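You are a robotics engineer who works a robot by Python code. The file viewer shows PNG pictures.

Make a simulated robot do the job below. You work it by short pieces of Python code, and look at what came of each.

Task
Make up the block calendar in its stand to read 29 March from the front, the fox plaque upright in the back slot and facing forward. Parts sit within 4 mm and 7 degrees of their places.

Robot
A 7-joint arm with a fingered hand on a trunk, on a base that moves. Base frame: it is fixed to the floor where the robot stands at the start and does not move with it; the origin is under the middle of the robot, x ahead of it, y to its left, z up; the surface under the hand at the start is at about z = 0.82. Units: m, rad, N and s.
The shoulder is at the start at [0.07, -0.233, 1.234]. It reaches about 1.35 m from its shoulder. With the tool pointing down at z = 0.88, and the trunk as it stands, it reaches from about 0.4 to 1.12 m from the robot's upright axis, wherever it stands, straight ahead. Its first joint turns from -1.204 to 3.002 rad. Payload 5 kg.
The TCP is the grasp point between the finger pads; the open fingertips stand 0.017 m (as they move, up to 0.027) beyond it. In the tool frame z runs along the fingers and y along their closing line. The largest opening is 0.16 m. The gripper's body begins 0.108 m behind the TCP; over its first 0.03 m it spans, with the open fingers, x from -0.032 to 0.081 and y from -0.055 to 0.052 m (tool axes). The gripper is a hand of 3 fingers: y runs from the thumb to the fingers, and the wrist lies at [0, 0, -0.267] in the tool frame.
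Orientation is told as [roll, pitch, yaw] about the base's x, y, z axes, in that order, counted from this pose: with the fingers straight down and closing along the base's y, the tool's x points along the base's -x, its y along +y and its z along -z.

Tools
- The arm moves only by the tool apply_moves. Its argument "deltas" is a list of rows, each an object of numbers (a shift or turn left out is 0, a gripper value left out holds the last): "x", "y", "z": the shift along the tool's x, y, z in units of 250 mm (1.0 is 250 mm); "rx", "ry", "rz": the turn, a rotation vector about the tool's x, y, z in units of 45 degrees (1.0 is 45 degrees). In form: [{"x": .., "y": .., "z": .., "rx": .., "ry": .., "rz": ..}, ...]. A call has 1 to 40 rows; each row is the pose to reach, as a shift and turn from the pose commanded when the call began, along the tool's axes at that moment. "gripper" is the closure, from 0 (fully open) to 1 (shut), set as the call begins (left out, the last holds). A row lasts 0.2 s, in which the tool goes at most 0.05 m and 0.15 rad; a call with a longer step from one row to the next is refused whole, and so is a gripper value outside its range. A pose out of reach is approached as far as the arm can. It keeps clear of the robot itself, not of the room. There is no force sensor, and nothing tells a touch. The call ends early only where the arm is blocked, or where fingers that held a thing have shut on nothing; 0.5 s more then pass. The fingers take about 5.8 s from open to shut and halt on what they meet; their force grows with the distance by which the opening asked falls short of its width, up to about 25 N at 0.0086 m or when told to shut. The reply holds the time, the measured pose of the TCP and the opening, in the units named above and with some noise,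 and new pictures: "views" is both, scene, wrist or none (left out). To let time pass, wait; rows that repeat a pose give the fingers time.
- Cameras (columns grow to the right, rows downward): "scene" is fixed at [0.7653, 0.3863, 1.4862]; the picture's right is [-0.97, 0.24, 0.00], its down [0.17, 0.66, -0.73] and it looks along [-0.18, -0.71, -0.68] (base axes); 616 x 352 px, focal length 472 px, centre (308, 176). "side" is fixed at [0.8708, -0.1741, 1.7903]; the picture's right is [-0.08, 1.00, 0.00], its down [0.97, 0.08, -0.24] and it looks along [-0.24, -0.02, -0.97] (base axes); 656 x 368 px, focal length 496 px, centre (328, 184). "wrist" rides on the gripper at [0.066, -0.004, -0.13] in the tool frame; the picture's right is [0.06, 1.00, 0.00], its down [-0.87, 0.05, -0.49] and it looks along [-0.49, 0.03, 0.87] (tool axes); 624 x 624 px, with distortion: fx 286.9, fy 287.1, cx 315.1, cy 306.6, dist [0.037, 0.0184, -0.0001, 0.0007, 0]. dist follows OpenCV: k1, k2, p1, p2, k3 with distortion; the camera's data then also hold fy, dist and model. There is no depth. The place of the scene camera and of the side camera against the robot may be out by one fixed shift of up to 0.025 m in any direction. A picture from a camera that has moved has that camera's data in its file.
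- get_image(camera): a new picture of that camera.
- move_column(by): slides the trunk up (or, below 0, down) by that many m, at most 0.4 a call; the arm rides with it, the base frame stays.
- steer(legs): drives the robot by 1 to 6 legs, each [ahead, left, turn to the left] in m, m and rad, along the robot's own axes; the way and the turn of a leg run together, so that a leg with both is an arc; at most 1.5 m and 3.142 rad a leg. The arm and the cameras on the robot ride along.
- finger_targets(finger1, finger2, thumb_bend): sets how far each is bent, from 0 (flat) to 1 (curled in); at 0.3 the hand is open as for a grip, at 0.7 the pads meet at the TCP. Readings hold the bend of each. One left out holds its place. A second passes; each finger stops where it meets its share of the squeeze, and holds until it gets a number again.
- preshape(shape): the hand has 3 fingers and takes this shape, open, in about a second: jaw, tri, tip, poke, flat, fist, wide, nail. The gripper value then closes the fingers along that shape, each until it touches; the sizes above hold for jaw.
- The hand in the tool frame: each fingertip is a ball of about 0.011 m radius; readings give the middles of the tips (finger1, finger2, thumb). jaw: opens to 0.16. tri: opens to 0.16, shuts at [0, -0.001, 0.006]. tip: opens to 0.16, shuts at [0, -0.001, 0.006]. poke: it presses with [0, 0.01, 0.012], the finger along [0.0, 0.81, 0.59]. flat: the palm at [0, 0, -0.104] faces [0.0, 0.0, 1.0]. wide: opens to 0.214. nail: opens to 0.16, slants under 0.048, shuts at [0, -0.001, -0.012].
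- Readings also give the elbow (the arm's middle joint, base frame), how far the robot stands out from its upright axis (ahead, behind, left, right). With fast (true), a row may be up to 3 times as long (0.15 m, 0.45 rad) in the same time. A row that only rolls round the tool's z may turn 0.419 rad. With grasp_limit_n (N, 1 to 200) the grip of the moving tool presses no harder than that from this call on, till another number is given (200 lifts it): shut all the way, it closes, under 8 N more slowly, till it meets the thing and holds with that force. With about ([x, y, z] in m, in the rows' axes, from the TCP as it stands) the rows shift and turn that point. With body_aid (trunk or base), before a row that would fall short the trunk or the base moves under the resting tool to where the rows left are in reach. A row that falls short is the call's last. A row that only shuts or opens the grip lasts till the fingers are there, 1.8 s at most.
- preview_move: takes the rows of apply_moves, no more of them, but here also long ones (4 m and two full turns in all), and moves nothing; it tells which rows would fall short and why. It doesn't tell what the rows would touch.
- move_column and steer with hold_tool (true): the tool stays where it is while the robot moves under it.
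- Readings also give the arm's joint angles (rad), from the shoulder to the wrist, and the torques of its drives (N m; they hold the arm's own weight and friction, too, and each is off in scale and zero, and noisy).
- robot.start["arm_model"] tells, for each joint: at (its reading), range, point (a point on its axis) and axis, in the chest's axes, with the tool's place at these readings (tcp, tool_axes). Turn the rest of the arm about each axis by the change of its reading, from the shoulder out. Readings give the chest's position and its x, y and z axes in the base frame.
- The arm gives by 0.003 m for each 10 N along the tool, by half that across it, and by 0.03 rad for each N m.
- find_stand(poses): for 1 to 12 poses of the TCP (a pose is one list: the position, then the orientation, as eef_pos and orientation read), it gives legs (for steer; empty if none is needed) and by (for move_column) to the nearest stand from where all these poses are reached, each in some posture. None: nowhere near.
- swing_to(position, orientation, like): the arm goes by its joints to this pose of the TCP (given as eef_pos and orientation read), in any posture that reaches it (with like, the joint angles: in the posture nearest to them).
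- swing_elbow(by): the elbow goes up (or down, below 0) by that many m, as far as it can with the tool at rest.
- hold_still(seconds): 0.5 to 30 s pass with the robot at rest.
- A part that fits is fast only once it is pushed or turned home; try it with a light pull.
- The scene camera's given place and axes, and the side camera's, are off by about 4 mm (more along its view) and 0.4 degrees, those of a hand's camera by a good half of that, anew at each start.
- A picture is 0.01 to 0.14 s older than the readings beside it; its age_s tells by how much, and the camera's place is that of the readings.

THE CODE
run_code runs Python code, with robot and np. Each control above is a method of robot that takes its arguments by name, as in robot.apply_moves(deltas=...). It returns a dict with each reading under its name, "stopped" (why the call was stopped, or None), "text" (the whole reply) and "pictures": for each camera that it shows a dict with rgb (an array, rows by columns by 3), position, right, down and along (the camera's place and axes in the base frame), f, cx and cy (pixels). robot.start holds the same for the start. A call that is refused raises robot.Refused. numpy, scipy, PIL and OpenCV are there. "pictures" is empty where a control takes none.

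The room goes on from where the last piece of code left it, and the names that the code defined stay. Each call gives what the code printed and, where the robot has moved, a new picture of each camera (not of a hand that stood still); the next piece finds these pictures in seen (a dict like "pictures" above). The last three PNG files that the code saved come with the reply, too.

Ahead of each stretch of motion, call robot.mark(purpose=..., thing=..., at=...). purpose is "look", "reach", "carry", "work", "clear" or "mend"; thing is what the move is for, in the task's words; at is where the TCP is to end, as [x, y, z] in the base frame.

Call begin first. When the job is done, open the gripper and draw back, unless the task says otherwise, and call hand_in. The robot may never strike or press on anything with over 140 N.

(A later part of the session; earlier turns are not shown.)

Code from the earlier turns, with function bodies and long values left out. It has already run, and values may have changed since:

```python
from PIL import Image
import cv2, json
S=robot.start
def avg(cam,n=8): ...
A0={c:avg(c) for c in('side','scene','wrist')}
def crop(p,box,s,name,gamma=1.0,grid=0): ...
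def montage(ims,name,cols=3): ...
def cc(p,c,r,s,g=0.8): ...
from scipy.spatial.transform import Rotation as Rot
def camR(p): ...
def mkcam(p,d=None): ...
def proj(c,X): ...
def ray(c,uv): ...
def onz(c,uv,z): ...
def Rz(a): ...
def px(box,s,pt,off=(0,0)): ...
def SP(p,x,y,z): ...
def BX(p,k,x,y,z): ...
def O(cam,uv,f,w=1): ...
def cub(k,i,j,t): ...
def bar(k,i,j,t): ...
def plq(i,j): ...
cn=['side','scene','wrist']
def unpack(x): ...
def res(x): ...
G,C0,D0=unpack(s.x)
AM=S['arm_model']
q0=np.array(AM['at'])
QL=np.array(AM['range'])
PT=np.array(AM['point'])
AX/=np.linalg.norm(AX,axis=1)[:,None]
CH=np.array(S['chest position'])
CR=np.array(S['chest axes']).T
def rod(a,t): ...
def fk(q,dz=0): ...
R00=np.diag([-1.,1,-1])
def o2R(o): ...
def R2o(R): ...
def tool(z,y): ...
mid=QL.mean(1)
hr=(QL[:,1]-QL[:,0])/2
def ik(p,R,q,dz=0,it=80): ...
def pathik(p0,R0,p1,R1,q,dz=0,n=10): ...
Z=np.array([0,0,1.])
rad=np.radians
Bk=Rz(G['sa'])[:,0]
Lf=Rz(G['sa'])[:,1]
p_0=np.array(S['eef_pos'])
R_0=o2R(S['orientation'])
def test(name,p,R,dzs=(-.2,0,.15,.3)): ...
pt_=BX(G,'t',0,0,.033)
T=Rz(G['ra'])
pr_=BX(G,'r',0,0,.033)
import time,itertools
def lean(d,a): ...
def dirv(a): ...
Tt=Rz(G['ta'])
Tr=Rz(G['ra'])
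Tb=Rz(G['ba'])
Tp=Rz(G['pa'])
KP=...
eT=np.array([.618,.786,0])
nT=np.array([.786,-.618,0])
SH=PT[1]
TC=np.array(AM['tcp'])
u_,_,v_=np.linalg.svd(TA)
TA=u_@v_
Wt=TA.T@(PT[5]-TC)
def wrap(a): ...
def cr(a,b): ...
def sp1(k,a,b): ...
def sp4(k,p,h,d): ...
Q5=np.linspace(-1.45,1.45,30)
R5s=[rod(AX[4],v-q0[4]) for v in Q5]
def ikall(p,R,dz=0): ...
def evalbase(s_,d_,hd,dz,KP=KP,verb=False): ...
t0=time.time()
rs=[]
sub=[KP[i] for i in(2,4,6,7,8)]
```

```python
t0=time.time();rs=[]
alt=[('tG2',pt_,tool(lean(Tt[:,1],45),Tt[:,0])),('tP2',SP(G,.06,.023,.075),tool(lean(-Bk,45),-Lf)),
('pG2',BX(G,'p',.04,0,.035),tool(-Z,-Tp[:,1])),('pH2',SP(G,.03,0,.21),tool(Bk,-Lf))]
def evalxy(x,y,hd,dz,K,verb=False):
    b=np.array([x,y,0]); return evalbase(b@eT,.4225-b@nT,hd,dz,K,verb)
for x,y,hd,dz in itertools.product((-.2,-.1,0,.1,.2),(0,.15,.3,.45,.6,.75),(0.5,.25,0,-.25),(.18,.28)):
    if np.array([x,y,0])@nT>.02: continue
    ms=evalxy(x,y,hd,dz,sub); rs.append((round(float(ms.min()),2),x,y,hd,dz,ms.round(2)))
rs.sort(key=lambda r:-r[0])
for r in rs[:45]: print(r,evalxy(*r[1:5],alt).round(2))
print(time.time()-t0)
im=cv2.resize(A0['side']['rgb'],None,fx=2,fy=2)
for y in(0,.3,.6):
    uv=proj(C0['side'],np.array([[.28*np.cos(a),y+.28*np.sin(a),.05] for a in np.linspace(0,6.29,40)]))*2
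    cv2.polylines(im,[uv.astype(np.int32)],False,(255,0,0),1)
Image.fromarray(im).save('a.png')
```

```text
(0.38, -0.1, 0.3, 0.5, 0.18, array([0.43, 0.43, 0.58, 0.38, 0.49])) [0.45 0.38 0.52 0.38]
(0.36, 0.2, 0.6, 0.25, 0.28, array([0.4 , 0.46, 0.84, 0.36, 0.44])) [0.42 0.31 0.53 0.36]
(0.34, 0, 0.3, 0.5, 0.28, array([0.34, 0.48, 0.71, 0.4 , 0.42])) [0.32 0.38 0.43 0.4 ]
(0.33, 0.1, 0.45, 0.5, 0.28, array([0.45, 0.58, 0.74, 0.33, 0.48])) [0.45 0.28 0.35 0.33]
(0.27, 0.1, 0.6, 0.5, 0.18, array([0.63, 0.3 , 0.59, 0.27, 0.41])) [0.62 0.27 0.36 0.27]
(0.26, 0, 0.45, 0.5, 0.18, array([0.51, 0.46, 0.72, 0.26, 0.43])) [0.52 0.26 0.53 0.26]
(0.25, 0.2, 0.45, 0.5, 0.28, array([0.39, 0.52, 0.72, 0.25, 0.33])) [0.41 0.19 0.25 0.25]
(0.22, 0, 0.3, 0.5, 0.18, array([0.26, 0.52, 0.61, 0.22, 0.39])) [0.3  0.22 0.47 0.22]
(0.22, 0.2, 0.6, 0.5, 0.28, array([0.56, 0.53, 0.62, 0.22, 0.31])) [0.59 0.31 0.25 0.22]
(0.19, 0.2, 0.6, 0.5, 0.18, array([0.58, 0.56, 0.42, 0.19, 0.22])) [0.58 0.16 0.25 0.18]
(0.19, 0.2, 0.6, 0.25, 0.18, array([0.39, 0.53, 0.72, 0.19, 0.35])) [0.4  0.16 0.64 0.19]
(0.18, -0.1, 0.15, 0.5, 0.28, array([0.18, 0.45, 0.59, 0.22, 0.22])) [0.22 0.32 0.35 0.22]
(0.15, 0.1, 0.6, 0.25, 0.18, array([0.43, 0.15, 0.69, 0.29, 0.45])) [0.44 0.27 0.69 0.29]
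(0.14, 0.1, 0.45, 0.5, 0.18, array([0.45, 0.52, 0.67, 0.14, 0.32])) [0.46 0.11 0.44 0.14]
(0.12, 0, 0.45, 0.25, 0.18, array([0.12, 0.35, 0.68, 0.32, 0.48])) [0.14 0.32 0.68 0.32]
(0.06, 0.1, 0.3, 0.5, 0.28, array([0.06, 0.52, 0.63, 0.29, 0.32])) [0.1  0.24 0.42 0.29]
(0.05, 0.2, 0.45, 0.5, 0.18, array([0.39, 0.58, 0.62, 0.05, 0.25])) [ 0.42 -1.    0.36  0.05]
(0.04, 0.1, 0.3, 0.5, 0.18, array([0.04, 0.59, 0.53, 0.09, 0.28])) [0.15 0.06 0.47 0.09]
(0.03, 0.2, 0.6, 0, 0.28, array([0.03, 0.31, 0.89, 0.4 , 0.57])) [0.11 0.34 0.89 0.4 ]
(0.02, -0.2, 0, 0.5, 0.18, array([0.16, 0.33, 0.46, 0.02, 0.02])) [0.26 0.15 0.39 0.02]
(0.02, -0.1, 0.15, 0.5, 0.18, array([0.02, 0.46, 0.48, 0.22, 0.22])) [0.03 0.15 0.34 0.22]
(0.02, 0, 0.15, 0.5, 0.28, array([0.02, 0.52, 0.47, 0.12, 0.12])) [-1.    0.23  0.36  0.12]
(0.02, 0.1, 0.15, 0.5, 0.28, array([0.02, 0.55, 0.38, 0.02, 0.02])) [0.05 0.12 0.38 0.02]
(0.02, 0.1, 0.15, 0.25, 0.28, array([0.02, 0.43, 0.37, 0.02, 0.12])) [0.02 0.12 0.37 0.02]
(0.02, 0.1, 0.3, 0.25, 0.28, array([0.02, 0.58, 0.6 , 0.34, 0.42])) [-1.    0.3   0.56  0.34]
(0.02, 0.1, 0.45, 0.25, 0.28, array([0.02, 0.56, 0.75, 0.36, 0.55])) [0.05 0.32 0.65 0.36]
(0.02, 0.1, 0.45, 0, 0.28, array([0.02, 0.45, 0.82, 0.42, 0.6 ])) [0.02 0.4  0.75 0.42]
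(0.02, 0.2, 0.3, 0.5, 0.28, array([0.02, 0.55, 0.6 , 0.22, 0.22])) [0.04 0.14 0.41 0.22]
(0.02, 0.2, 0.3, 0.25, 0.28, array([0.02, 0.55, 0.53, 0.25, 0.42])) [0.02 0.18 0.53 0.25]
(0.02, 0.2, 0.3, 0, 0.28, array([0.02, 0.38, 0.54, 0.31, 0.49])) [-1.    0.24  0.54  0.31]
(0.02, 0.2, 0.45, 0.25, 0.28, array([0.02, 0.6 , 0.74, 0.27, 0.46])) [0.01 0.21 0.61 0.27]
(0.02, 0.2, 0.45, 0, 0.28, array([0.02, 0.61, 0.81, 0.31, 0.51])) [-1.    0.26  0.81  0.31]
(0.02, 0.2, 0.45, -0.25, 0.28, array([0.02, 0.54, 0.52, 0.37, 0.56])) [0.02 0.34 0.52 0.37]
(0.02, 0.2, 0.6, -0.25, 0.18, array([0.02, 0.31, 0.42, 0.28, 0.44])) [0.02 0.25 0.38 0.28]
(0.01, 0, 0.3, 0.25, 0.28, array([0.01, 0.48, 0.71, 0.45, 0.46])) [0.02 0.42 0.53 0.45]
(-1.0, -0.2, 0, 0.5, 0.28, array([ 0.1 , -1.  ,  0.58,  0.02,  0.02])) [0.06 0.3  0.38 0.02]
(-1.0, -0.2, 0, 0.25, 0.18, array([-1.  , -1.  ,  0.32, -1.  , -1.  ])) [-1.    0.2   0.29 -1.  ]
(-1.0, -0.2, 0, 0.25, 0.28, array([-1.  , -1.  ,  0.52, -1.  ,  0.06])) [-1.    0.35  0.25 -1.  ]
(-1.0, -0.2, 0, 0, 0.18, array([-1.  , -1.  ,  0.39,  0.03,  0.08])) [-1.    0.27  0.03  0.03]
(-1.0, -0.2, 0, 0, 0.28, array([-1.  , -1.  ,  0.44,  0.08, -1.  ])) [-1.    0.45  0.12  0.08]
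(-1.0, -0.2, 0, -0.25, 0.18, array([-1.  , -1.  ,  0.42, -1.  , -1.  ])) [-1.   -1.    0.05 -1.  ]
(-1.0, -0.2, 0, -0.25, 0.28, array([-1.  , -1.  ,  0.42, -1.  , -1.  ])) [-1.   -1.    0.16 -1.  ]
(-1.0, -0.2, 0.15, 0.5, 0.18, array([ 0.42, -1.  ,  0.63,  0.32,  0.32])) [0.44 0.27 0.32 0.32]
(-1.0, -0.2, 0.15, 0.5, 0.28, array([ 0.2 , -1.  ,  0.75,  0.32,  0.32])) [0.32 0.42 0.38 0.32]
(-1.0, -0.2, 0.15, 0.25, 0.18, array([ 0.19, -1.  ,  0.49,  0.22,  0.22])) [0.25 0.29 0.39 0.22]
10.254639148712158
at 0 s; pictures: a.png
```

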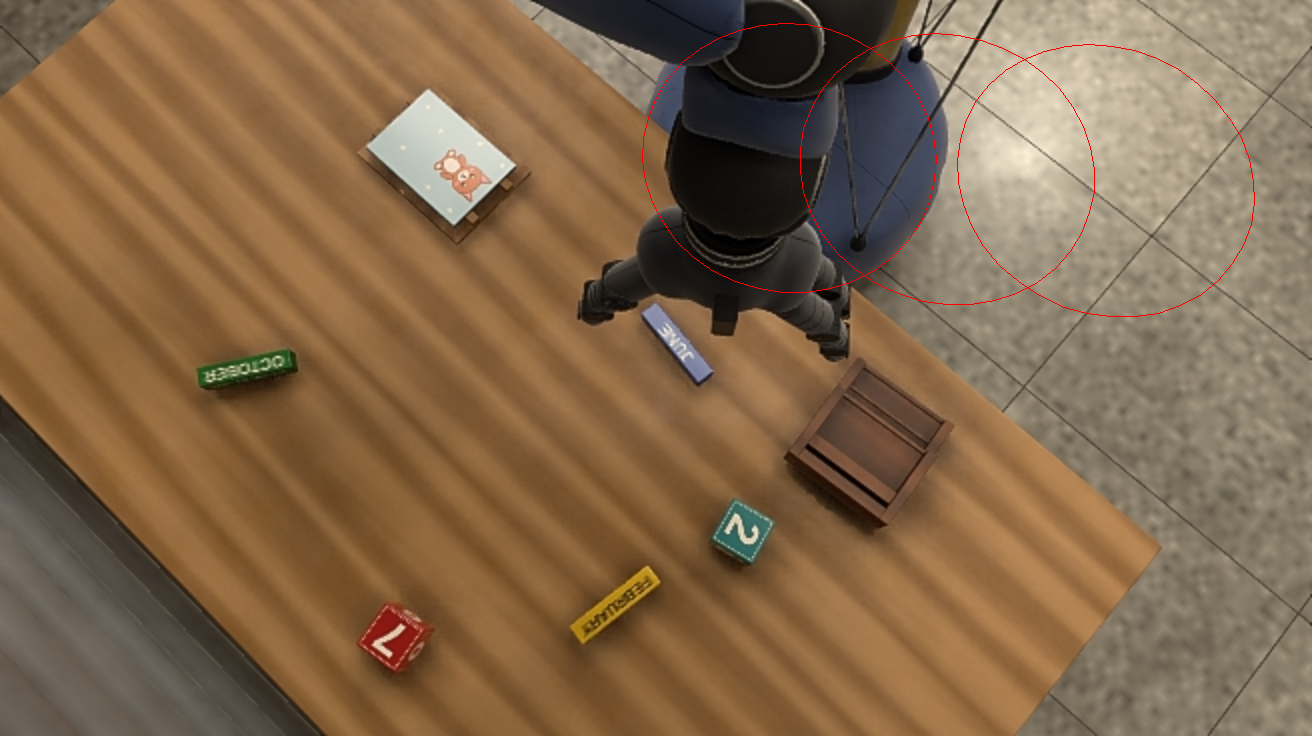

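```python
evalxy(.07,.42,.5,.25,KP+alt,True)
def rows(pc,Rc,poses):
    out=[]
    for p,R in poses:
        d=Rc.T@(p-pc)/.25; r=Rot.from_matrix(Rc.T@R).as_rotvec()/(np.pi/4)
        out.append(dict(zip(('x','y','z','rx','ry','rz'),[round(float(v),5) for v in np.r_[d,r]])))
    return out
def vprev(seq,b=(.07,.42,.25),hd=.5):
    Rb=Rz(hd); ps=[(Rb.T@(p-np.array(b)),Rb.T@R) for p,R in seq]
    try: print(robot.preview_move(deltas=rows(p_0,R_0,ps))['text'])
    except robot.Refused as e: print('refused',e)
K={n:(p,R) for n,p,R in KP+alt}
def up(k,h=.08): return (k[0]+Z*h,k[1])
vprev([up(K['barG']),K['barG'],up(K['barG']),up(K['barP']),K['barP'],up(K['barP']),up(K['tG']),K['tG'],up(K['tG']),up(K['tP']),K['tP']])
vprev([up(K['tG']),K['tG'],up(K['tG']),up(K['tP']),K['tP'],up(K['tP']),up(K['rG']),K['rG'],up(K['rG']),up(K['rP']),K['rP']])
vprev([up(K['rP']),up(K['pG']),K['pG'],up(K['pG'],.15),K['pH'],K['pP']])
vprev([up(K['rP']),up(K['pG2']),K['pG2'],up(K['pG2'],.15),K['pH2'],up(K['pH2'],-.095)])
vprev([up(K['rP']),up(K['tP2']),up(K['tG2']),K['tG2'],up(K['tG2']),up(K['tP2']),K['tP2']])
```

```text
barG 0.7 [-0.45  1.65 -0.39  1.37 -0.75  0.22 -0.33] elbow [ 0.55 -0.22  1.5 ]
barP 0.4 [ 0.97  1.67 -1.75  2.12 -0.85 -0.32  1.4 ] elbow [ 0.5  -0.25  1.49]
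tG 0.42 [1.28 0.02 2.08 1.57 0.55 0.42 0.91] elbow [0.73 0.46 1.31]
tP 0.24 [-0.41  0.03  0.46  2.27  0.85 -1.26 -1.75] elbow [0.09 0.13 0.96]
rG 0.51 [1.15 0.77 2.05 0.71 0.95 0.39 0.99] elbow [0.74 0.05 1.31]
rP 0.58 [-0.58  1.88 -1.07  1.94  0.75  0.14 -0.34] elbow [ 0.58 -0.18  1.59]
pG 0.74 [-0.41  1.82 -1.61  1.64  0.45  0.17 -0.33] elbow [ 0.54 -0.22  1.58]
pH 0.29 [-0.66  0.29  0.11  2.22  1.15 -0.27 -1.44] elbow [ 0.06 -0.04  1.04]
pP 0.48 [-0.61  0.12  0.21  2.04  0.95 -0.11 -1.35] elbow [0.03 0.04 1.01]
tG2 0.45 [ 1.33  0.05  2.11  1.6   0.55  0.35 -2.29] elbow [0.74 0.45 1.33]
tP2 0.26 [-0.7   0.74 -0.05  2.26  1.15 -1.27  2.08] elbow [ 0.22 -0.2   1.14]
pG2 0.43 [ 0.48  1.91 -2.13  1.65  0.05  0.22  2.57] elbow [ 0.42 -0.27  1.61]
pH2 0.29 [-0.66  0.29  0.11  2.22  1.15 -0.27  1.7 ] elbow [ 0.06 -0.04  1.04]
would fall short: row 1, 2, 3, 4, 7, 8, 9, 10 (row 1: joint 3, 5 at its end (1 is at the shoulder); short by 0.412 m and 0.105 rad; another posture of the arm reaches the last pose; with body_aid the robot looks for a place from which the rows are in reach)
fingertips at the last pose, as now bent (base frame): [[0.447, -0.6, 0.625], [0.458, -0.62, 0.644], [0.292, -0.695, 0.636]]
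would fall short: row 1, 2, 3, 4 (row 1: joint 3, 5 at its end (1 is at the shoulder); short by 0.349 m and 0.454 rad; another posture of the arm reaches the last pose; with body_aid the robot looks for a place from which the rows are in reach)
fingertips at the last pose, as now bent (base frame): [[0.279, -0.603, 0.625], [0.299, -0.592, 0.644], [0.374, -0.758, 0.636]]
would fall short: row 1, 5, 6 (row 1: joint 3, 4 at its end (1 is at the shoulder); short by 0.401 m and 0.489 rad; another posture of the arm reaches the last pose; with body_aid the robot looks for a place from which the rows are in reach)
fingertips at the last pose, as now bent (base frame): [[0.448, -0.649, 0.665], [0.448, -0.649, 0.695], [0.286, -0.734, 0.68]]
would fall short: row 1, 5, 6 (row 1: joint 3, 4 at its end (1 is at the shoulder); short by 0.401 m and 0.489 rad; another posture of the arm reaches the last pose; with body_aid the robot looks for a place from which the rows are in reach)
fingertips at the last pose, as now bent (base frame): [[0.289, -0.734, 0.695], [0.289, -0.734, 0.665], [0.449, -0.647, 0.68]]
would fall short: row 1, 2, 3, 4, 5, 6 (row 1: joint 3, 4 at its end (1 is at the shoulder); short by 0.401 m and 0.489 rad; another posture of the arm reaches the last pose; with body_aid the robot looks for a place from which the rows are in reach)
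fingertips at the last pose, as now bent (base frame): [[0.299, -0.705, 0.645], [0.289, -0.686, 0.624], [0.454, -0.608, 0.637]]
at 0 s; pictures: scene, wrist, side
```

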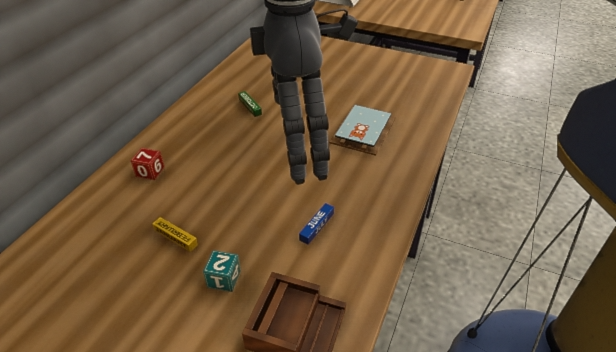

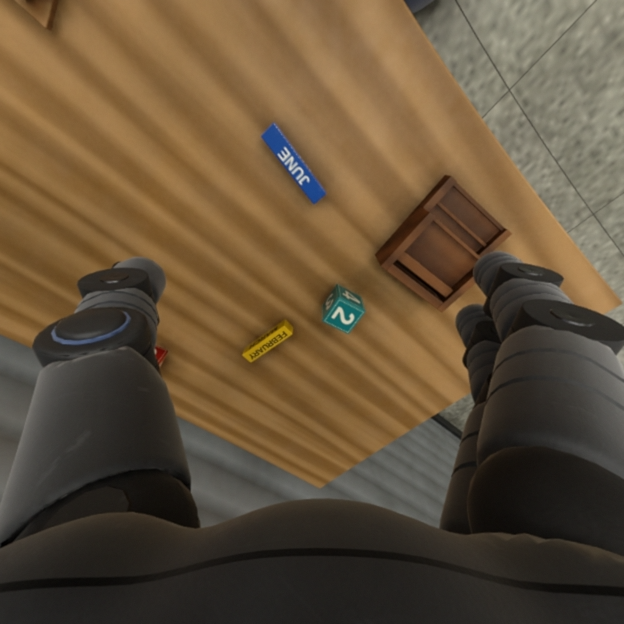

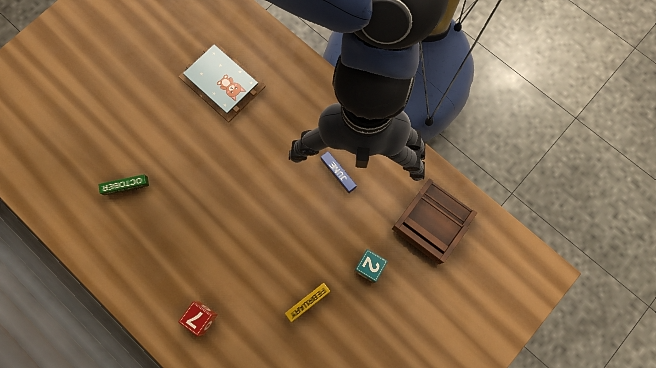

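```python
import re
def vp(seq,b,hd,verb=False):
    Rb=Rz(hd); ps=[(Rb.T@(p-np.array(b)),Rb.T@R) for p,R in seq]
    try: r=robot.preview_move(deltas=rows(p_0,R_0,ps)); t=r['text']
    except robot.Refused as e: return 'REF '+str(e)[:60]
    if verb: print(t)
    m=re.search(r'would fall short: row ([\d, ]+)',t)
    return m.group(1).strip() if m else 'ok'
tealseq=lambda a,s_=1:(lambda g,p:[up(g),g,up(g),up(p),p])((pt_,tool(lean(Tt[:,1],a),-s_*Tt[:,0])),(SP(G,.06,.023,.07),tool(lean(-Bk,90-a),s_*Lf)))
plqseq=[up(K['pG']),K['pG'],up(K['pG'],.1),K['pH'],K['pP']]
t0=time.time()
print(vp(tealseq(45),(0,0,.28),0,True),time.time()-t0)
for x,y,hd in[(0,0,0),(0,.3,0),(0,.3,-.4),(.15,.45,-.3),(.15,.45,-.6),(.15,.45,-.9),(.1,.65,-.3),(.1,.65,-.6),(.1,.65,-.9),(.3,.7,-.3),(.3,.7,-.6),(.3,.7,-.9),(.3,.7,-1.2)]:
    for dz in(0,.15,.29):
        print(x,y,hd,dz,'| teal45',vp(tealseq(45),(x,y,dz),hd),'| teal25',vp(tealseq(25),(x,y,dz),hd),'| plq',vp(plqseq,(x,y,dz),hd))
    if time.time()-t0>100: break
print(time.time()-t0)
```

```text
would fall short: row 1, 2, 3 (row 1: joint 3, 5 at its end (1 is at the shoulder); short by 0.045 m and 0.14 rad; another posture of the arm reaches the last pose; with body_aid the robot looks for a place from which the rows are in reach)
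fingertips at the last pose, as now bent (base frame): [[0.753, 0.107, 0.59], [0.77, 0.095, 0.611], [0.661, -0.05, 0.602]]
1, 2, 3 0.6830034255981445
0 0 0 0 | teal45 1, 2, 3, 4 | teal25 4, 5 | plq 4, 5
0 0 0 0.15 | teal45 1, 2, 3 | teal25 4, 5 | plq 4, 5
0 0 0 0.29 | teal45 1, 2, 3 | teal25 4, 5 | plq 4, 5
0 0.3 0 0 | teal45 1, 2, 3, 4 | teal25 4, 5 | plq 1, 2, 3, 4, 5
0 0.3 0 0.15 | teal45 1, 3 | teal25 4, 5 | plq 1, 2, 4
0 0.3 0 0.29 | teal45 ok | teal25 4, 5 | plq ok
0 0.3 -0.4 0 | teal45 1, 2, 3, 4 | teal25 ok | plq 4, 5
0 0.3 -0.4 0.15 | teal45 1, 2, 3, 4 | teal25 5 | plq ok
0 0.3 -0.4 0.29 | teal45 1, 2, 3, 4 | teal25 4, 5 | plq ok
0.15 0.45 -0.3 0 | teal45 3 | teal25 4, 5 | plq 1, 2, 3, 4, 5
0.15 0.45 -0.3 0.15 | teal45 ok | teal25 4, 5 | plq ok
0.15 0.45 -0.3 0.29 | teal45 ok | teal25 ok | plq ok
0.15 0.45 -0.6 0 | teal45 ok | teal25 5 | plq 4
0.15 0.45 -0.6 0.15 | teal45 ok | teal25 4, 5 | plq ok
0.15 0.45 -0.6 0.29 | teal45 ok | teal25 ok | plq ok
0.15 0.45 -0.9 0 | teal45 1, 2, 3, 4 | teal25 ok | plq ok
0.15 0.45 -0.9 0.15 | teal45 1, 2, 3, 4 | teal25 ok | plq ok
0.15 0.45 -0.9 0.29 | teal45 1, 2, 3, 4 | teal25 ok | plq ok
0.1 0.65 -0.3 0 | teal45 1, 2, 3 | teal25 ok | plq ok
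0.1 0.65 -0.3 0.15 | teal45 ok | teal25 ok | plq ok
0.1 0.65 -0.3 0.29 | teal45 ok | teal25 ok | plq ok
0.1 0.65 -0.6 0 | teal45 ok | teal25 ok | plq ok
0.1 0.65 -0.6 0.15 | teal45 ok | teal25 ok | plq ok
0.1 0.65 -0.6 0.29 | teal45 2, 3 | teal25 ok | plq ok
0.1 0.65 -0.9 0 | teal45 1, 2, 3, 4 | teal25 2, 3 | plq ok
0.1 0.65 -0.9 0.15 | teal45 1, 2, 3, 4 | teal25 1, 2, 3 | plq ok
0.1 0.65 -0.9 0.29 | teal45 1, 2, 3, 4 | teal25 1, 2, 3, 4 | plq 2, 3
0.3 0.7 -0.3 0 | teal45 1, 2, 3, 4 | teal25 4 | plq 1, 2, 3, 4, 5
0.3 0.7 -0.3 0.15 | teal45 ok | teal25 ok | plq 1, 2, 3, 4, 5
0.3 0.7 -0.3 0.29 | teal45 ok | teal25 ok | plq ok
0.3 0.7 -0.6 0 | teal45 ok | teal25 ok | plq ok
0.3 0.7 -0.6 0.15 | teal45 ok | teal25 ok | plq ok
0.3 0.7 -0.6 0.29 | teal45 ok | teal25 ok | plq ok
0.3 0.7 -0.9 0 | teal45 ok | teal25 ok | plq ok
0.3 0.7 -0.9 0.15 | teal45 ok | teal25 ok | plq ok
0.3 0.7 -0.9 0.29 | teal45 ok | teal25 ok | plq ok
0.3 0.7 -1.2 0 | teal45 1, 2, 3, 4 | teal25 ok | plq 1, 2, 3
0.3 0.7 -1.2 0.15 | teal45 1, 2, 3, 4 | teal25 ok | plq 1, 2, 3
0.3 0.7 -1.2 0.29 | teal45 1, 2, 3, 4 | teal25 2 | plq 1, 2, 3
67.85931754112244
at 0 s; pictures: scene, wrist, side
```

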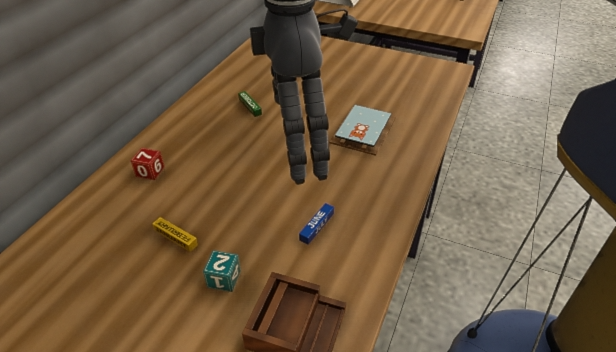

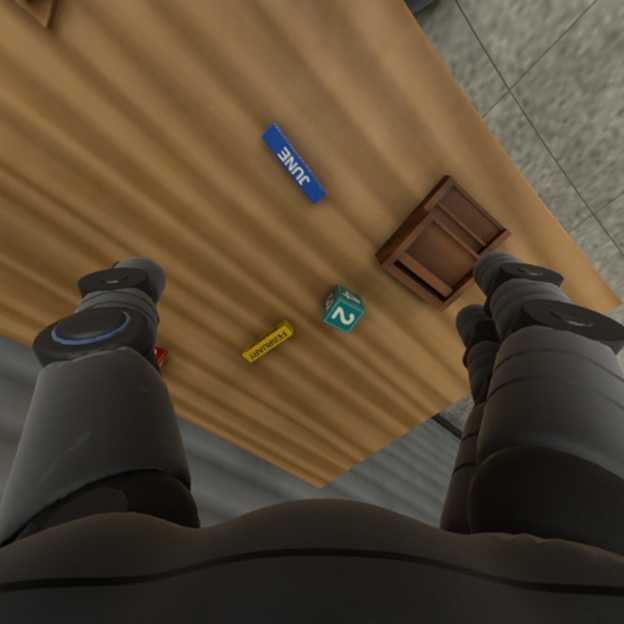

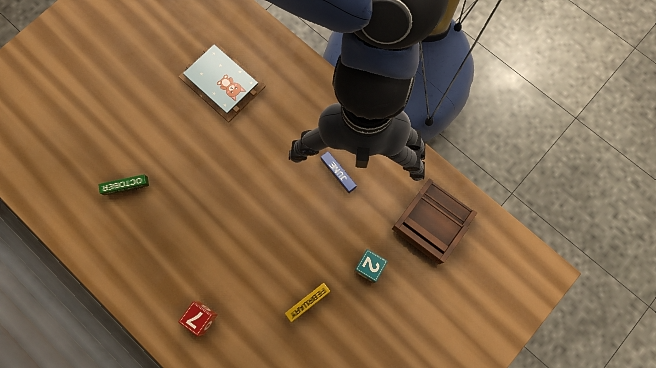

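```python
def redseq(a,b,sg,pm=np.array([.76,-.2,.85])):
    g=(pr_,tool(lean(sg*Tr[:,1],a),-Tr[:,0]));m=(pm,tool(lean(-sg*Lf,90-a),-Bk));g2=(pm,tool(lean(sg*Lf,90-b),-Bk));p=(SP(G,.054,-.03,.065),tool(lean(-sg*Lf,b),-Bk))
    return [up(g),g,up(m,.05),m,up(m,.03),up(g2,.03),g2,up(p),p]
barseq=[up(K['barG']),K['barG'],up(K['barP']),K['barP']]
t0=time.time()
for x,y,hd,dz in[(.15,.45,-.45,.15),(.15,.45,-.45,.25),(.2,.58,-.5,.1),(.2,.58,-.5,.22),(.25,.55,-.5,.22),(.3,.7,-.7,.1),(.3,.7,-.7,.2)]:
    b=(x,y,dz)
    print(x,y,hd,dz,'| bar',vp(barseq,b,hd),'| teal45',vp(tealseq(45),b,hd),'| teal55',vp(tealseq(55),b,hd),'| tealflip',vp([K['barG'],up(K['tP2'])]+tealseq(45,-1),b,hd),'| redA',vp(redseq(45,45,1),b,hd),'| redA35',vp(redseq(45,35,1),b,hd),'| redB',vp(redseq(45,45,-1),b,hd),'| plq',vp(plqseq,b,hd),'| plq2',vp([up(K['rP']),up(K['pG2']),K['pG2'],up(K['pG2'],.15),K['pH2'],up(K['pH2'],-.095)],b,hd))
print(time.time()-t0)
```

```text
0.15 0.45 -0.45 0.15 | bar ok | teal45 ok | teal55 1, 2, 3, 4 | tealflip ok | redA 1, 2, 3 | redA35 1, 2, 3, 6, 7 | redB 1, 2 | plq ok | plq2 5, 6
0.15 0.45 -0.45 0.25 | bar ok | teal45 ok | teal55 1, 2, 3, 4 | tealflip ok | redA 1, 2, 3 | redA35 1, 2, 3, 6, 7 | redB 1, 2, 3 | plq ok | plq2 5, 6
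0.2 0.58 -0.5 0.1 | bar ok | teal45 ok | teal55 1, 2, 3, 4 | tealflip ok | redA 1, 2, 3 | redA35 1, 2, 3, 6, 7 | redB 1, 2, 3 | plq ok | plq2 5, 6
0.2 0.58 -0.5 0.22 | bar ok | teal45 ok | teal55 1, 2, 3 | tealflip ok | redA 1, 2, 3 | redA35 1, 2, 3, 6 | redB 1, 2, 3 | plq ok | plq2 5, 6
0.25 0.55 -0.5 0.22 | bar ok | teal45 ok | teal55 1, 2, 3 | tealflip 3, 6 | redA 1, 2, 3 | redA35 1, 2, 3, 6, 7 | redB 1, 2, 3 | plq ok | plq2 5, 6
0.3 0.7 -0.7 0.1 | bar ok | teal45 ok | teal55 ok | tealflip 2, 3, 6, 7 | redA 1, 2, 3 | redA35 1, 2, 3 | redB 1, 2, 3, 4, 5, 6, 7, 8, 9 | plq ok | plq2 ok
0.3 0.7 -0.7 0.2 | bar ok | teal45 ok | teal55 ok | tealflip 3, 6 | redA 1, 2, 3 | redA35 1, 2, 3 | redB 1, 2, 3 | plq ok | plq2 ok
49.831223487854004
at 0 s; pictures: scene, wrist, side
```

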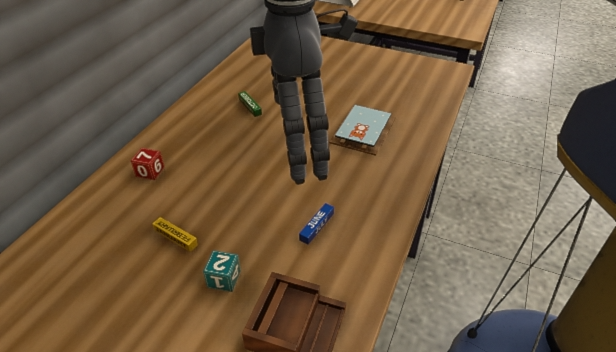

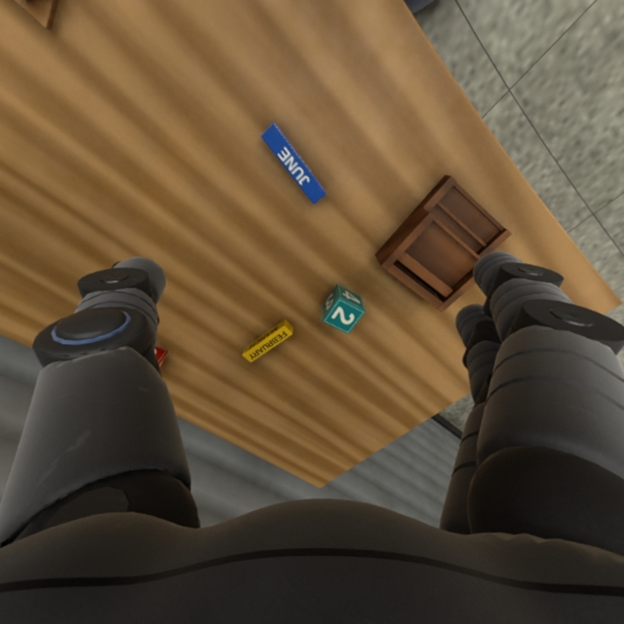

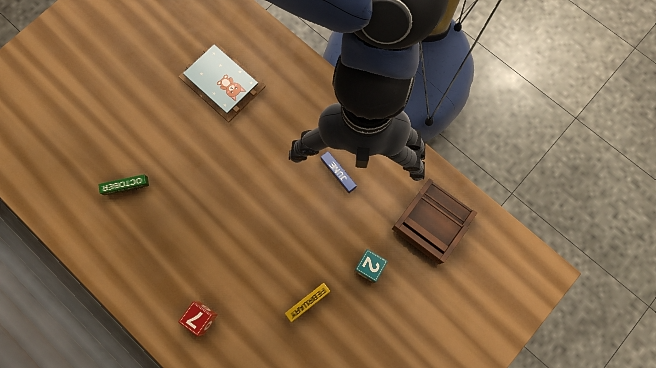

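```python
t0=time.time()
for x,y,hd,dz in[(.15,.45,-.45,.15),(.22,.45,-.45,.15),(.22,.45,-.45,.25),(.22,.45,-.6,.2),(.28,.5,-.5,.2),(.28,.5,-.65,.2),(.25,.55,-.6,.15),(.33,.58,-.65,.2),(.15,.38,-.35,.25)]:
    b=(x,y,dz)
    print(x,y,hd,dz,'| teal45',vp(tealseq(45),b,hd),'| teal50',vp(tealseq(50),b,hd),'| tealflip',vp([K['barG'],up(K['tP2'])]+tealseq(45,-1),b,hd),'| redA',*[f'{a}:'+vp([up(K['tP'])]+redseq(a,45,1),b,hd) for a in(25,35,45)],'| plq',vp(plqseq,b,hd))
print(time.time()-t0)
```

```text
0.15 0.45 -0.45 0.15 | teal45 ok | teal50 ok | tealflip ok | redA 25:2, 3 35:2, 3, 4 45:2, 3, 4 | plq ok
0.22 0.45 -0.45 0.15 | teal45 ok | teal50 ok | tealflip ok | redA 25:ok 35:ok 45:ok | plq ok
0.22 0.45 -0.45 0.25 | teal45 ok | teal50 ok | tealflip 3, 6 | redA 25:ok 35:3 45:3 | plq ok
0.22 0.45 -0.6 0.2 | teal45 ok | teal50 ok | tealflip 3, 4, 5, 6 | redA 25:3 35:2, 3 45:2, 3, 4 | plq ok
0.28 0.5 -0.5 0.2 | teal45 ok | teal50 ok | tealflip 3, 6 | redA 25:ok 35:ok 45:ok | plq ok
0.28 0.5 -0.65 0.2 | teal45 ok | teal50 ok | tealflip 3, 4, 5, 6 | redA 25:3 35:3 45:2, 3 | plq ok
0.25 0.55 -0.6 0.15 | teal45 ok | teal50 ok | tealflip 2, 3, 4, 5, 6, 7 | redA 25:2, 3, 4 35:2, 3, 4 45:2, 3, 4 | plq ok
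0.33 0.58 -0.65 0.2 | teal45 ok | teal50 ok | tealflip 2, 3, 4, 5, 6 | redA 25:3 35:3 45:2, 3 | plq ok
0.15 0.38 -0.35 0.25 | teal45 ok | teal50 ok | tealflip ok | redA 25:ok 35:3 45:2, 3, 4 | plq ok
40.53791093826294
at 0 s; pictures: scene, wrist, side
```

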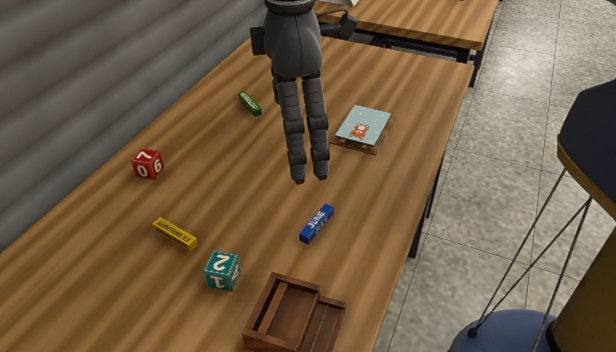

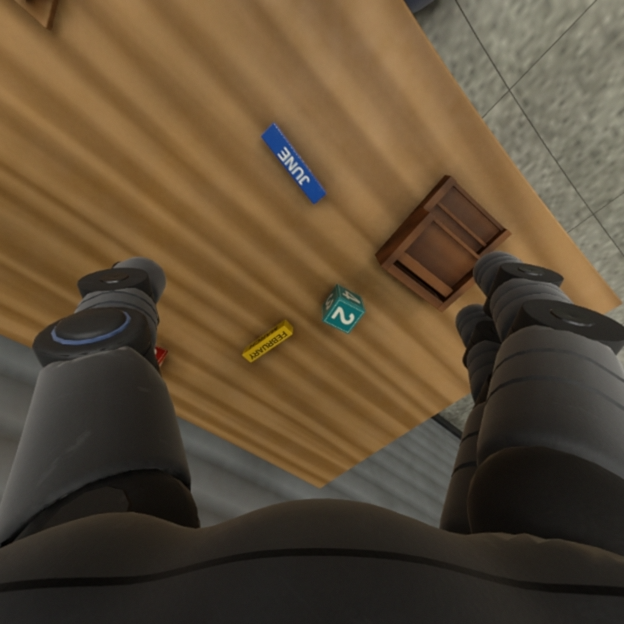

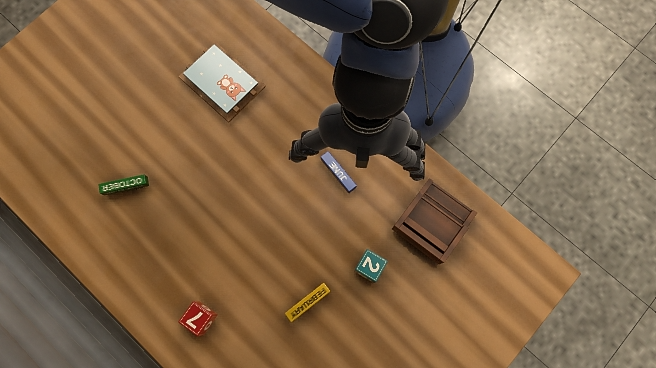

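```python
t0=time.time()
for x,y,hd,dz in[(.24,.45,-.4,.15),(.27,.48,-.4,.15),(.27,.48,-.4,.2),(.24,.43,-.33,.18),(.28,.45,-.42,.18),(.3,.52,-.45,.17)]:
    b=(x,y,dz)
    print(x,y,hd,dz,'| teal50',vp(barseq+tealseq(50),b,hd),'| teal55',vp(barseq+tealseq(55),b,hd),'| redA',*[f'{a}:'+vp([up(K['tP'])]+redseq(a,bb,1),b,hd) for a,bb in((35,45),(45,38))],'| plq',vp([up(K['rP'])]+plqseq,b,hd))
print(time.time()-t0)
for uv in[(436,416),(460,436)]: print('wall',onz(C0['wrist'],uv,0)@nT, 'table back',np.array([1.0048,-.4814,0])@nT,'red',pr_@nT)
for i in range(4):
    r=robot.get_image(camera='wrist'); print([ (k,r[k]) for k in r if k in('time_s','eef_pos','orientation')],r['pictures']['wrist']['position'],r['pictures']['wrist']['along'])
print(r['text'])
```

```text
0.24 0.45 -0.4 0.15 | teal50 ok | teal55 5, 6, 7 | redA 35:ok 45:7, 8 | plq ok
0.27 0.48 -0.4 0.15 | teal50 8 | teal55 5, 6, 7 | redA 35:1 45:1, 7, 8 | plq ok
0.27 0.48 -0.4 0.2 | teal50 ok | teal55 5, 6, 7 | redA 35:ok 45:7 | plq ok
0.24 0.43 -0.33 0.18 | teal50 ok | teal55 5, 6, 7 | redA 35:ok 45:7, 8 | plq ok
0.28 0.45 -0.42 0.18 | teal50 ok | teal55 5, 6, 7 | redA 35:1 45:1, 7 | plq ok
0.3 0.52 -0.45 0.17 | teal50 ok | teal55 5, 6, 7 | redA 35:1 45:1, 7, 8 | plq ok
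20.719692945480347
wall 1.147300086524658 table back 1.087278 red 0.978037382779523
wall 1.1578401316591773 table back 1.087278 red 0.978037382779523
[] [ 0.5843 -0.1623  1.2047] [ 0.4894  0.0313 -0.8715]
[] [ 0.5843 -0.1623  1.2047] [ 0.4894  0.0313 -0.8715]
[] [ 0.5843 -0.1623  1.2047] [ 0.4894  0.0313 -0.8715]
[] [ 0.5843 -0.1623  1.2047] [ 0.4894  0.0313 -0.8715]
taken
at 0 s; pictures: scene, wrist, side
```

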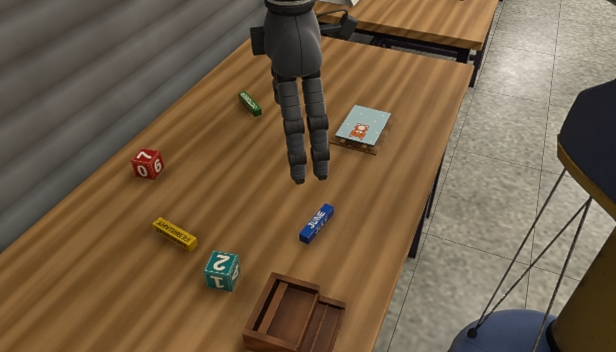

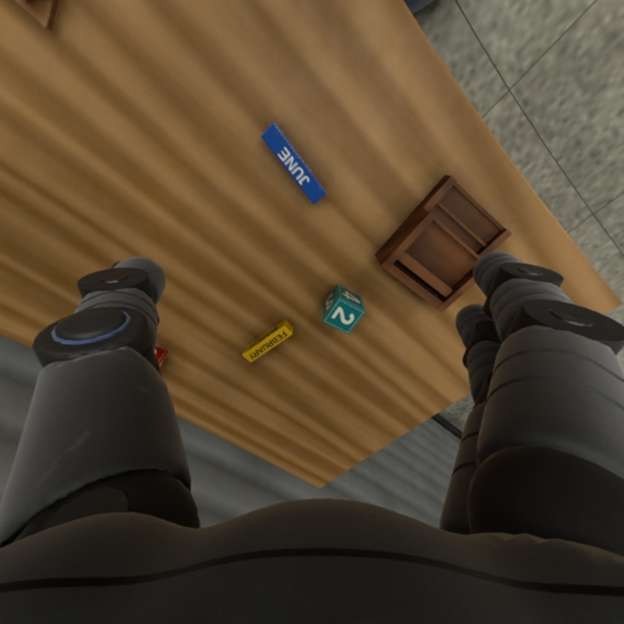

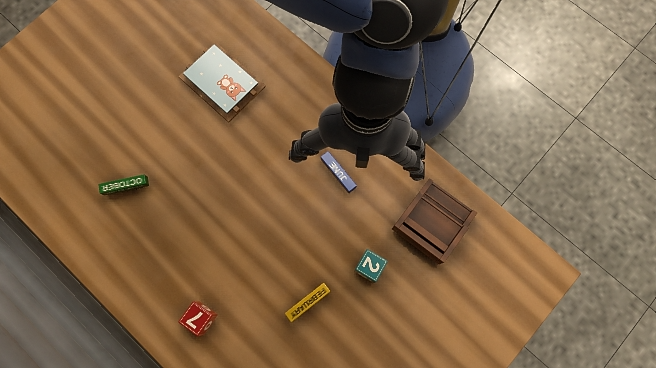

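```python
th=-.39;V=np.array([[np.sin(th)/th,-(1-np.cos(th))/th],[(1-np.cos(th))/th,np.sin(th)/th]])
al=np.linalg.solve(V,[.23,.45]);print(al)
robot.mark(purpose='reach',thing='March month bar',at=[.867,-.223,.835])
r=robot.steer(legs=[[float(al[0]),float(al[1]),th]]);print(r['text'])
A1={c:avg(c,6) for c in cn};r1=r
```

```text
[0.1393 0.4891]
time_s: 3.1
eef_pos: [0.7723, 0.0581, 1.0745]
orientation: [0.004, 0.002, -0.399]
grip_width: 0.1598
shape: jaw
bend: [0.3, 0.3, 0.3]
fingertips: [[0.0146, 0.0901, 0.0074], [-0.0153, 0.0894, 0.0067], [0.0008, -0.0921, 0.0053]]
joint angles: [2.096, 0.667, -1.805, 2.073, -1.461, 0.403, 1.379]
joint torques: [49.61, -8.05, 15.02, -4.95, 0.72, -0.69, -0.03]
elbow: [0.4617, -0.2385, 1.4593]
trunk travel left (down, up): [-0.624, 0.316]
robot x, y, heading: [0.2348, 0.4587, -0.395]
stands out: [0.705, 0.28, 0.28, 0.645]
chest position: [0.2374, 0.4512, 1.2334]
chest axes: [[0.9223, -0.3864, -0.0039], [0.3864, 0.9223, 0.0044], [0.0019, -0.0055, 1.0]]
at 3 s; pictures: scene, wrist, side
```

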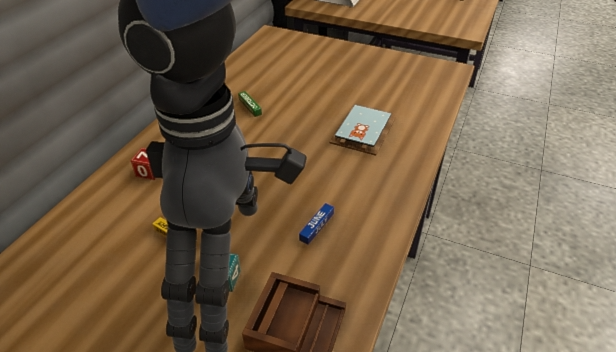

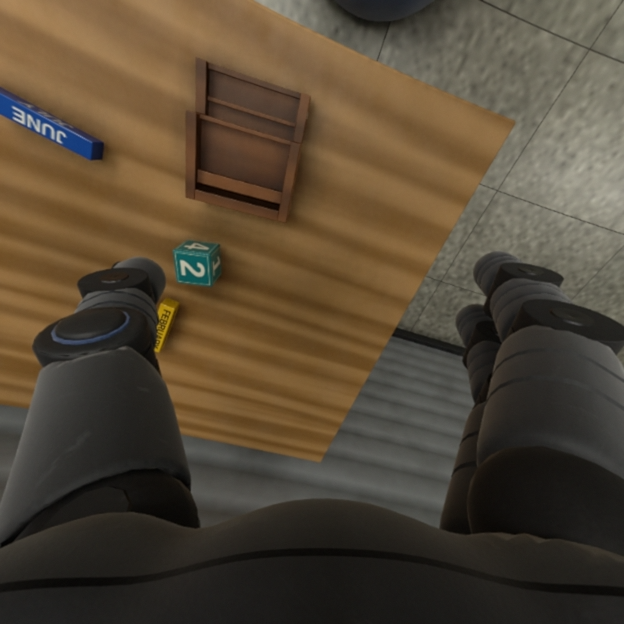

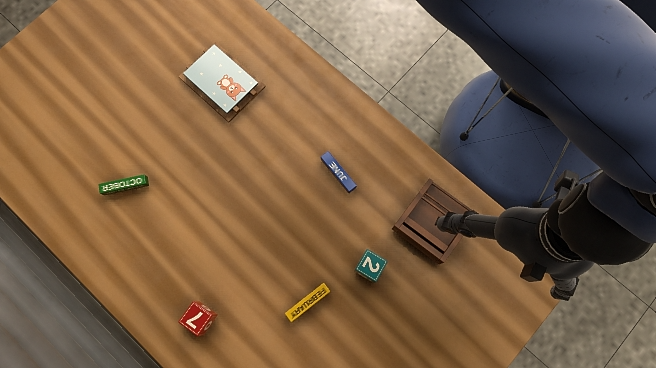

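```python
from scipy.ndimage import map_coordinates,gaussian_filter
def pose(r): return np.array(r['eef_pos']),o2R(r['orientation'])
G.update(bf=.0313,cf=.0095,sf=.01,pt=.004)
def sbox(p,x0,x1,y0,y1,z1): return (SP(p,(x0+x1)/2,(y0+y1)/2,z1/2),Rz(p['sa']),np.abs(np.array([x1-x0,y1-y0,z1]))/2)
def stand_boxes(p):
    w=p['W']-p['wt'];B=[]
    for s_ in(-1,1): B+=[sbox(p,0,p['Lh'],s_*w,s_*p['W'],p['H']),sbox(p,p['Lh'],p['L'],s_*w,s_*p['W'],p['h'])]
    for a,b,z in[(0,p['bwall'],p['H']),(p['bwall'],p['d0'],p['sf']),(p['d0'],p['d1'],p['dz']),(p['d1'],p['l0'],p['bf']),(p['l0'],p['Lh'],p['lz']),(p['Lh'],p['L'],p['cf']),(p['m0'],p['m1'],p['mz']),(p['f0'],p['L'],p['mz'])]: B.append(sbox(p,a,b,-w,w,z))
    return B
def stand_edges(p):
    W=p['W'];w=W-p['wt'];E=[];H,h,L,Lh=p['H'],p['h'],p['L'],p['Lh']
    E+=[((0,-W,H),(0,W,H)),((L,-W,0),(L,W,0))]
    for x,z in[('bwall','H'),('d0','dz'),('d1','dz'),('d1','bf'),('l0','bf'),('l0','lz'),('Lh','lz'),('Lh','cf'),('m0','mz'),('m1','mz'),('m1','cf'),('f0','mz'),('L','mz')]: E.append(((p[x],-w,p[z]),(p[x],w,p[z])))
    for s_ in(-1,1):
        E+=[((0,s_*W,H),(Lh,s_*W,H)),((p['bwall'],s_*w,H),(Lh,s_*w,H)),((Lh,s_*W,h),(L,s_*W,h)),((Lh,s_*w,h),(L,s_*w,h)),((0,s_*W,0),(L,s_*W,0)),((p['d1'],s_*w,p['bf']),(p['l0'],s_*w,p['bf'])),((p['m1'],s_*w,p['cf']),(p['f0'],s_*w,p['cf'])),((0,s_*W,0),(0,s_*W,H)),((Lh,s_*W,h),(Lh,s_*W,H)),((L,s_*W,0),(L,s_*W,h)),((L,s_*w,h),(L,s_*W,h)),((Lh,s_*w,H),(Lh,s_*W,H))]
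    E=np.array(E)*[-1,1,1]; return E@Rz(p['sa']).T+[p['sx'],p['sy'],p['zt']]
UE=np.array([[np.insert([a,b],k,s_) for s_ in(-1,1)] for k in range(3) for a in(-1,1) for b in(-1,1)],float)
def box_edges(b): return (UE*b[2])@b[1].T+b[0]
def half(p,k): return np.array({'t':[p['c']]*3,'r':[p['c']]*3,'b':[p['bw'],p['bl'],p['bw']],'u':[p['bw'],p['bl'],p['bw']],'p':[p['pl'],p['pw'],p['pt']]}[k])/2
def obox(p,k):
    hh=half(p,k); return (np.array([p[k+'x'],p[k+'y'],p['zt']+(p['pz']-hh[2] if k=='p' else hh[2])]),Rz(p[k+'a']),hh)
def hidden(c,X,boxes,eps=2e-4):
    hid=np.zeros(len(X),bool)
    for ce,R,hh in boxes:
        o=(X-ce)@R;d=(c['t']-X)@R;d=np.where(abs(d)<1e-9,1e-9,d);h2=hh-eps
        t1=(-h2-o)/d;t2=(h2-o)/d;tn=np.minimum(t1,t2).max(1);tf=np.maximum(t1,t2).min(1)
        hid|=(tn<tf)&(tf>0)&(tn<1)
    return hid
def overlay(c,E,boxes,box,s,name=None,gamma=.7,col=(0,255,0),im=None,grid=20):
    from PIL import ImageDraw
    if im is None: im=crop(c['rgb'],box,s,None,gamma,grid)
    d=ImageDraw.Draw(im)
    for a,b in E:
        n=int(min(300,np.linalg.norm(np.diff(proj(c,[a,b]),axis=0))*s/7))+2
        X=a+(b-a)*np.linspace(0,1,n)[:,None];X=X[~hidden(c,X,boxes)]
        if len(X)==0: continue
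        for u,v in (proj(c,X)-box[:2])*s: d.rectangle([u-.6,v-.6,u+.6,v+.6],fill=col)
    if name: im.save(name)
    return im
def scene_model(p,objs='trbup'):
    bs=[obox(p,k) for k in objs]; return np.concatenate([stand_edges(p)]+[box_edges(b) for b in bs]),stand_boxes(p)+bs
c1=mkcam(A1['wrist'],D0[2])
E,Bx=scene_model(G)
crop(A1['wrist'],(170,50,325,230),7,'a.png',.65,10)
overlay(c1,E,Bx,(0,40,330,360),4,'b.png')
for rr,A in((S,A0),(r1,A1)):
    p,R=pose(rr);print(R.T@(A['wrist']['position']-p),Rot.from_matrix(R.T@camR(A['wrist'])).as_rotvec())
```

```text
[ 0.0655 -0.0039 -0.1288] [-0.4129 -0.3884  1.4743]
[ 0.0659 -0.0032 -0.1297] [-0.4109 -0.3887  1.471 ]
at 3 s; pictures: a.png, b.png
```

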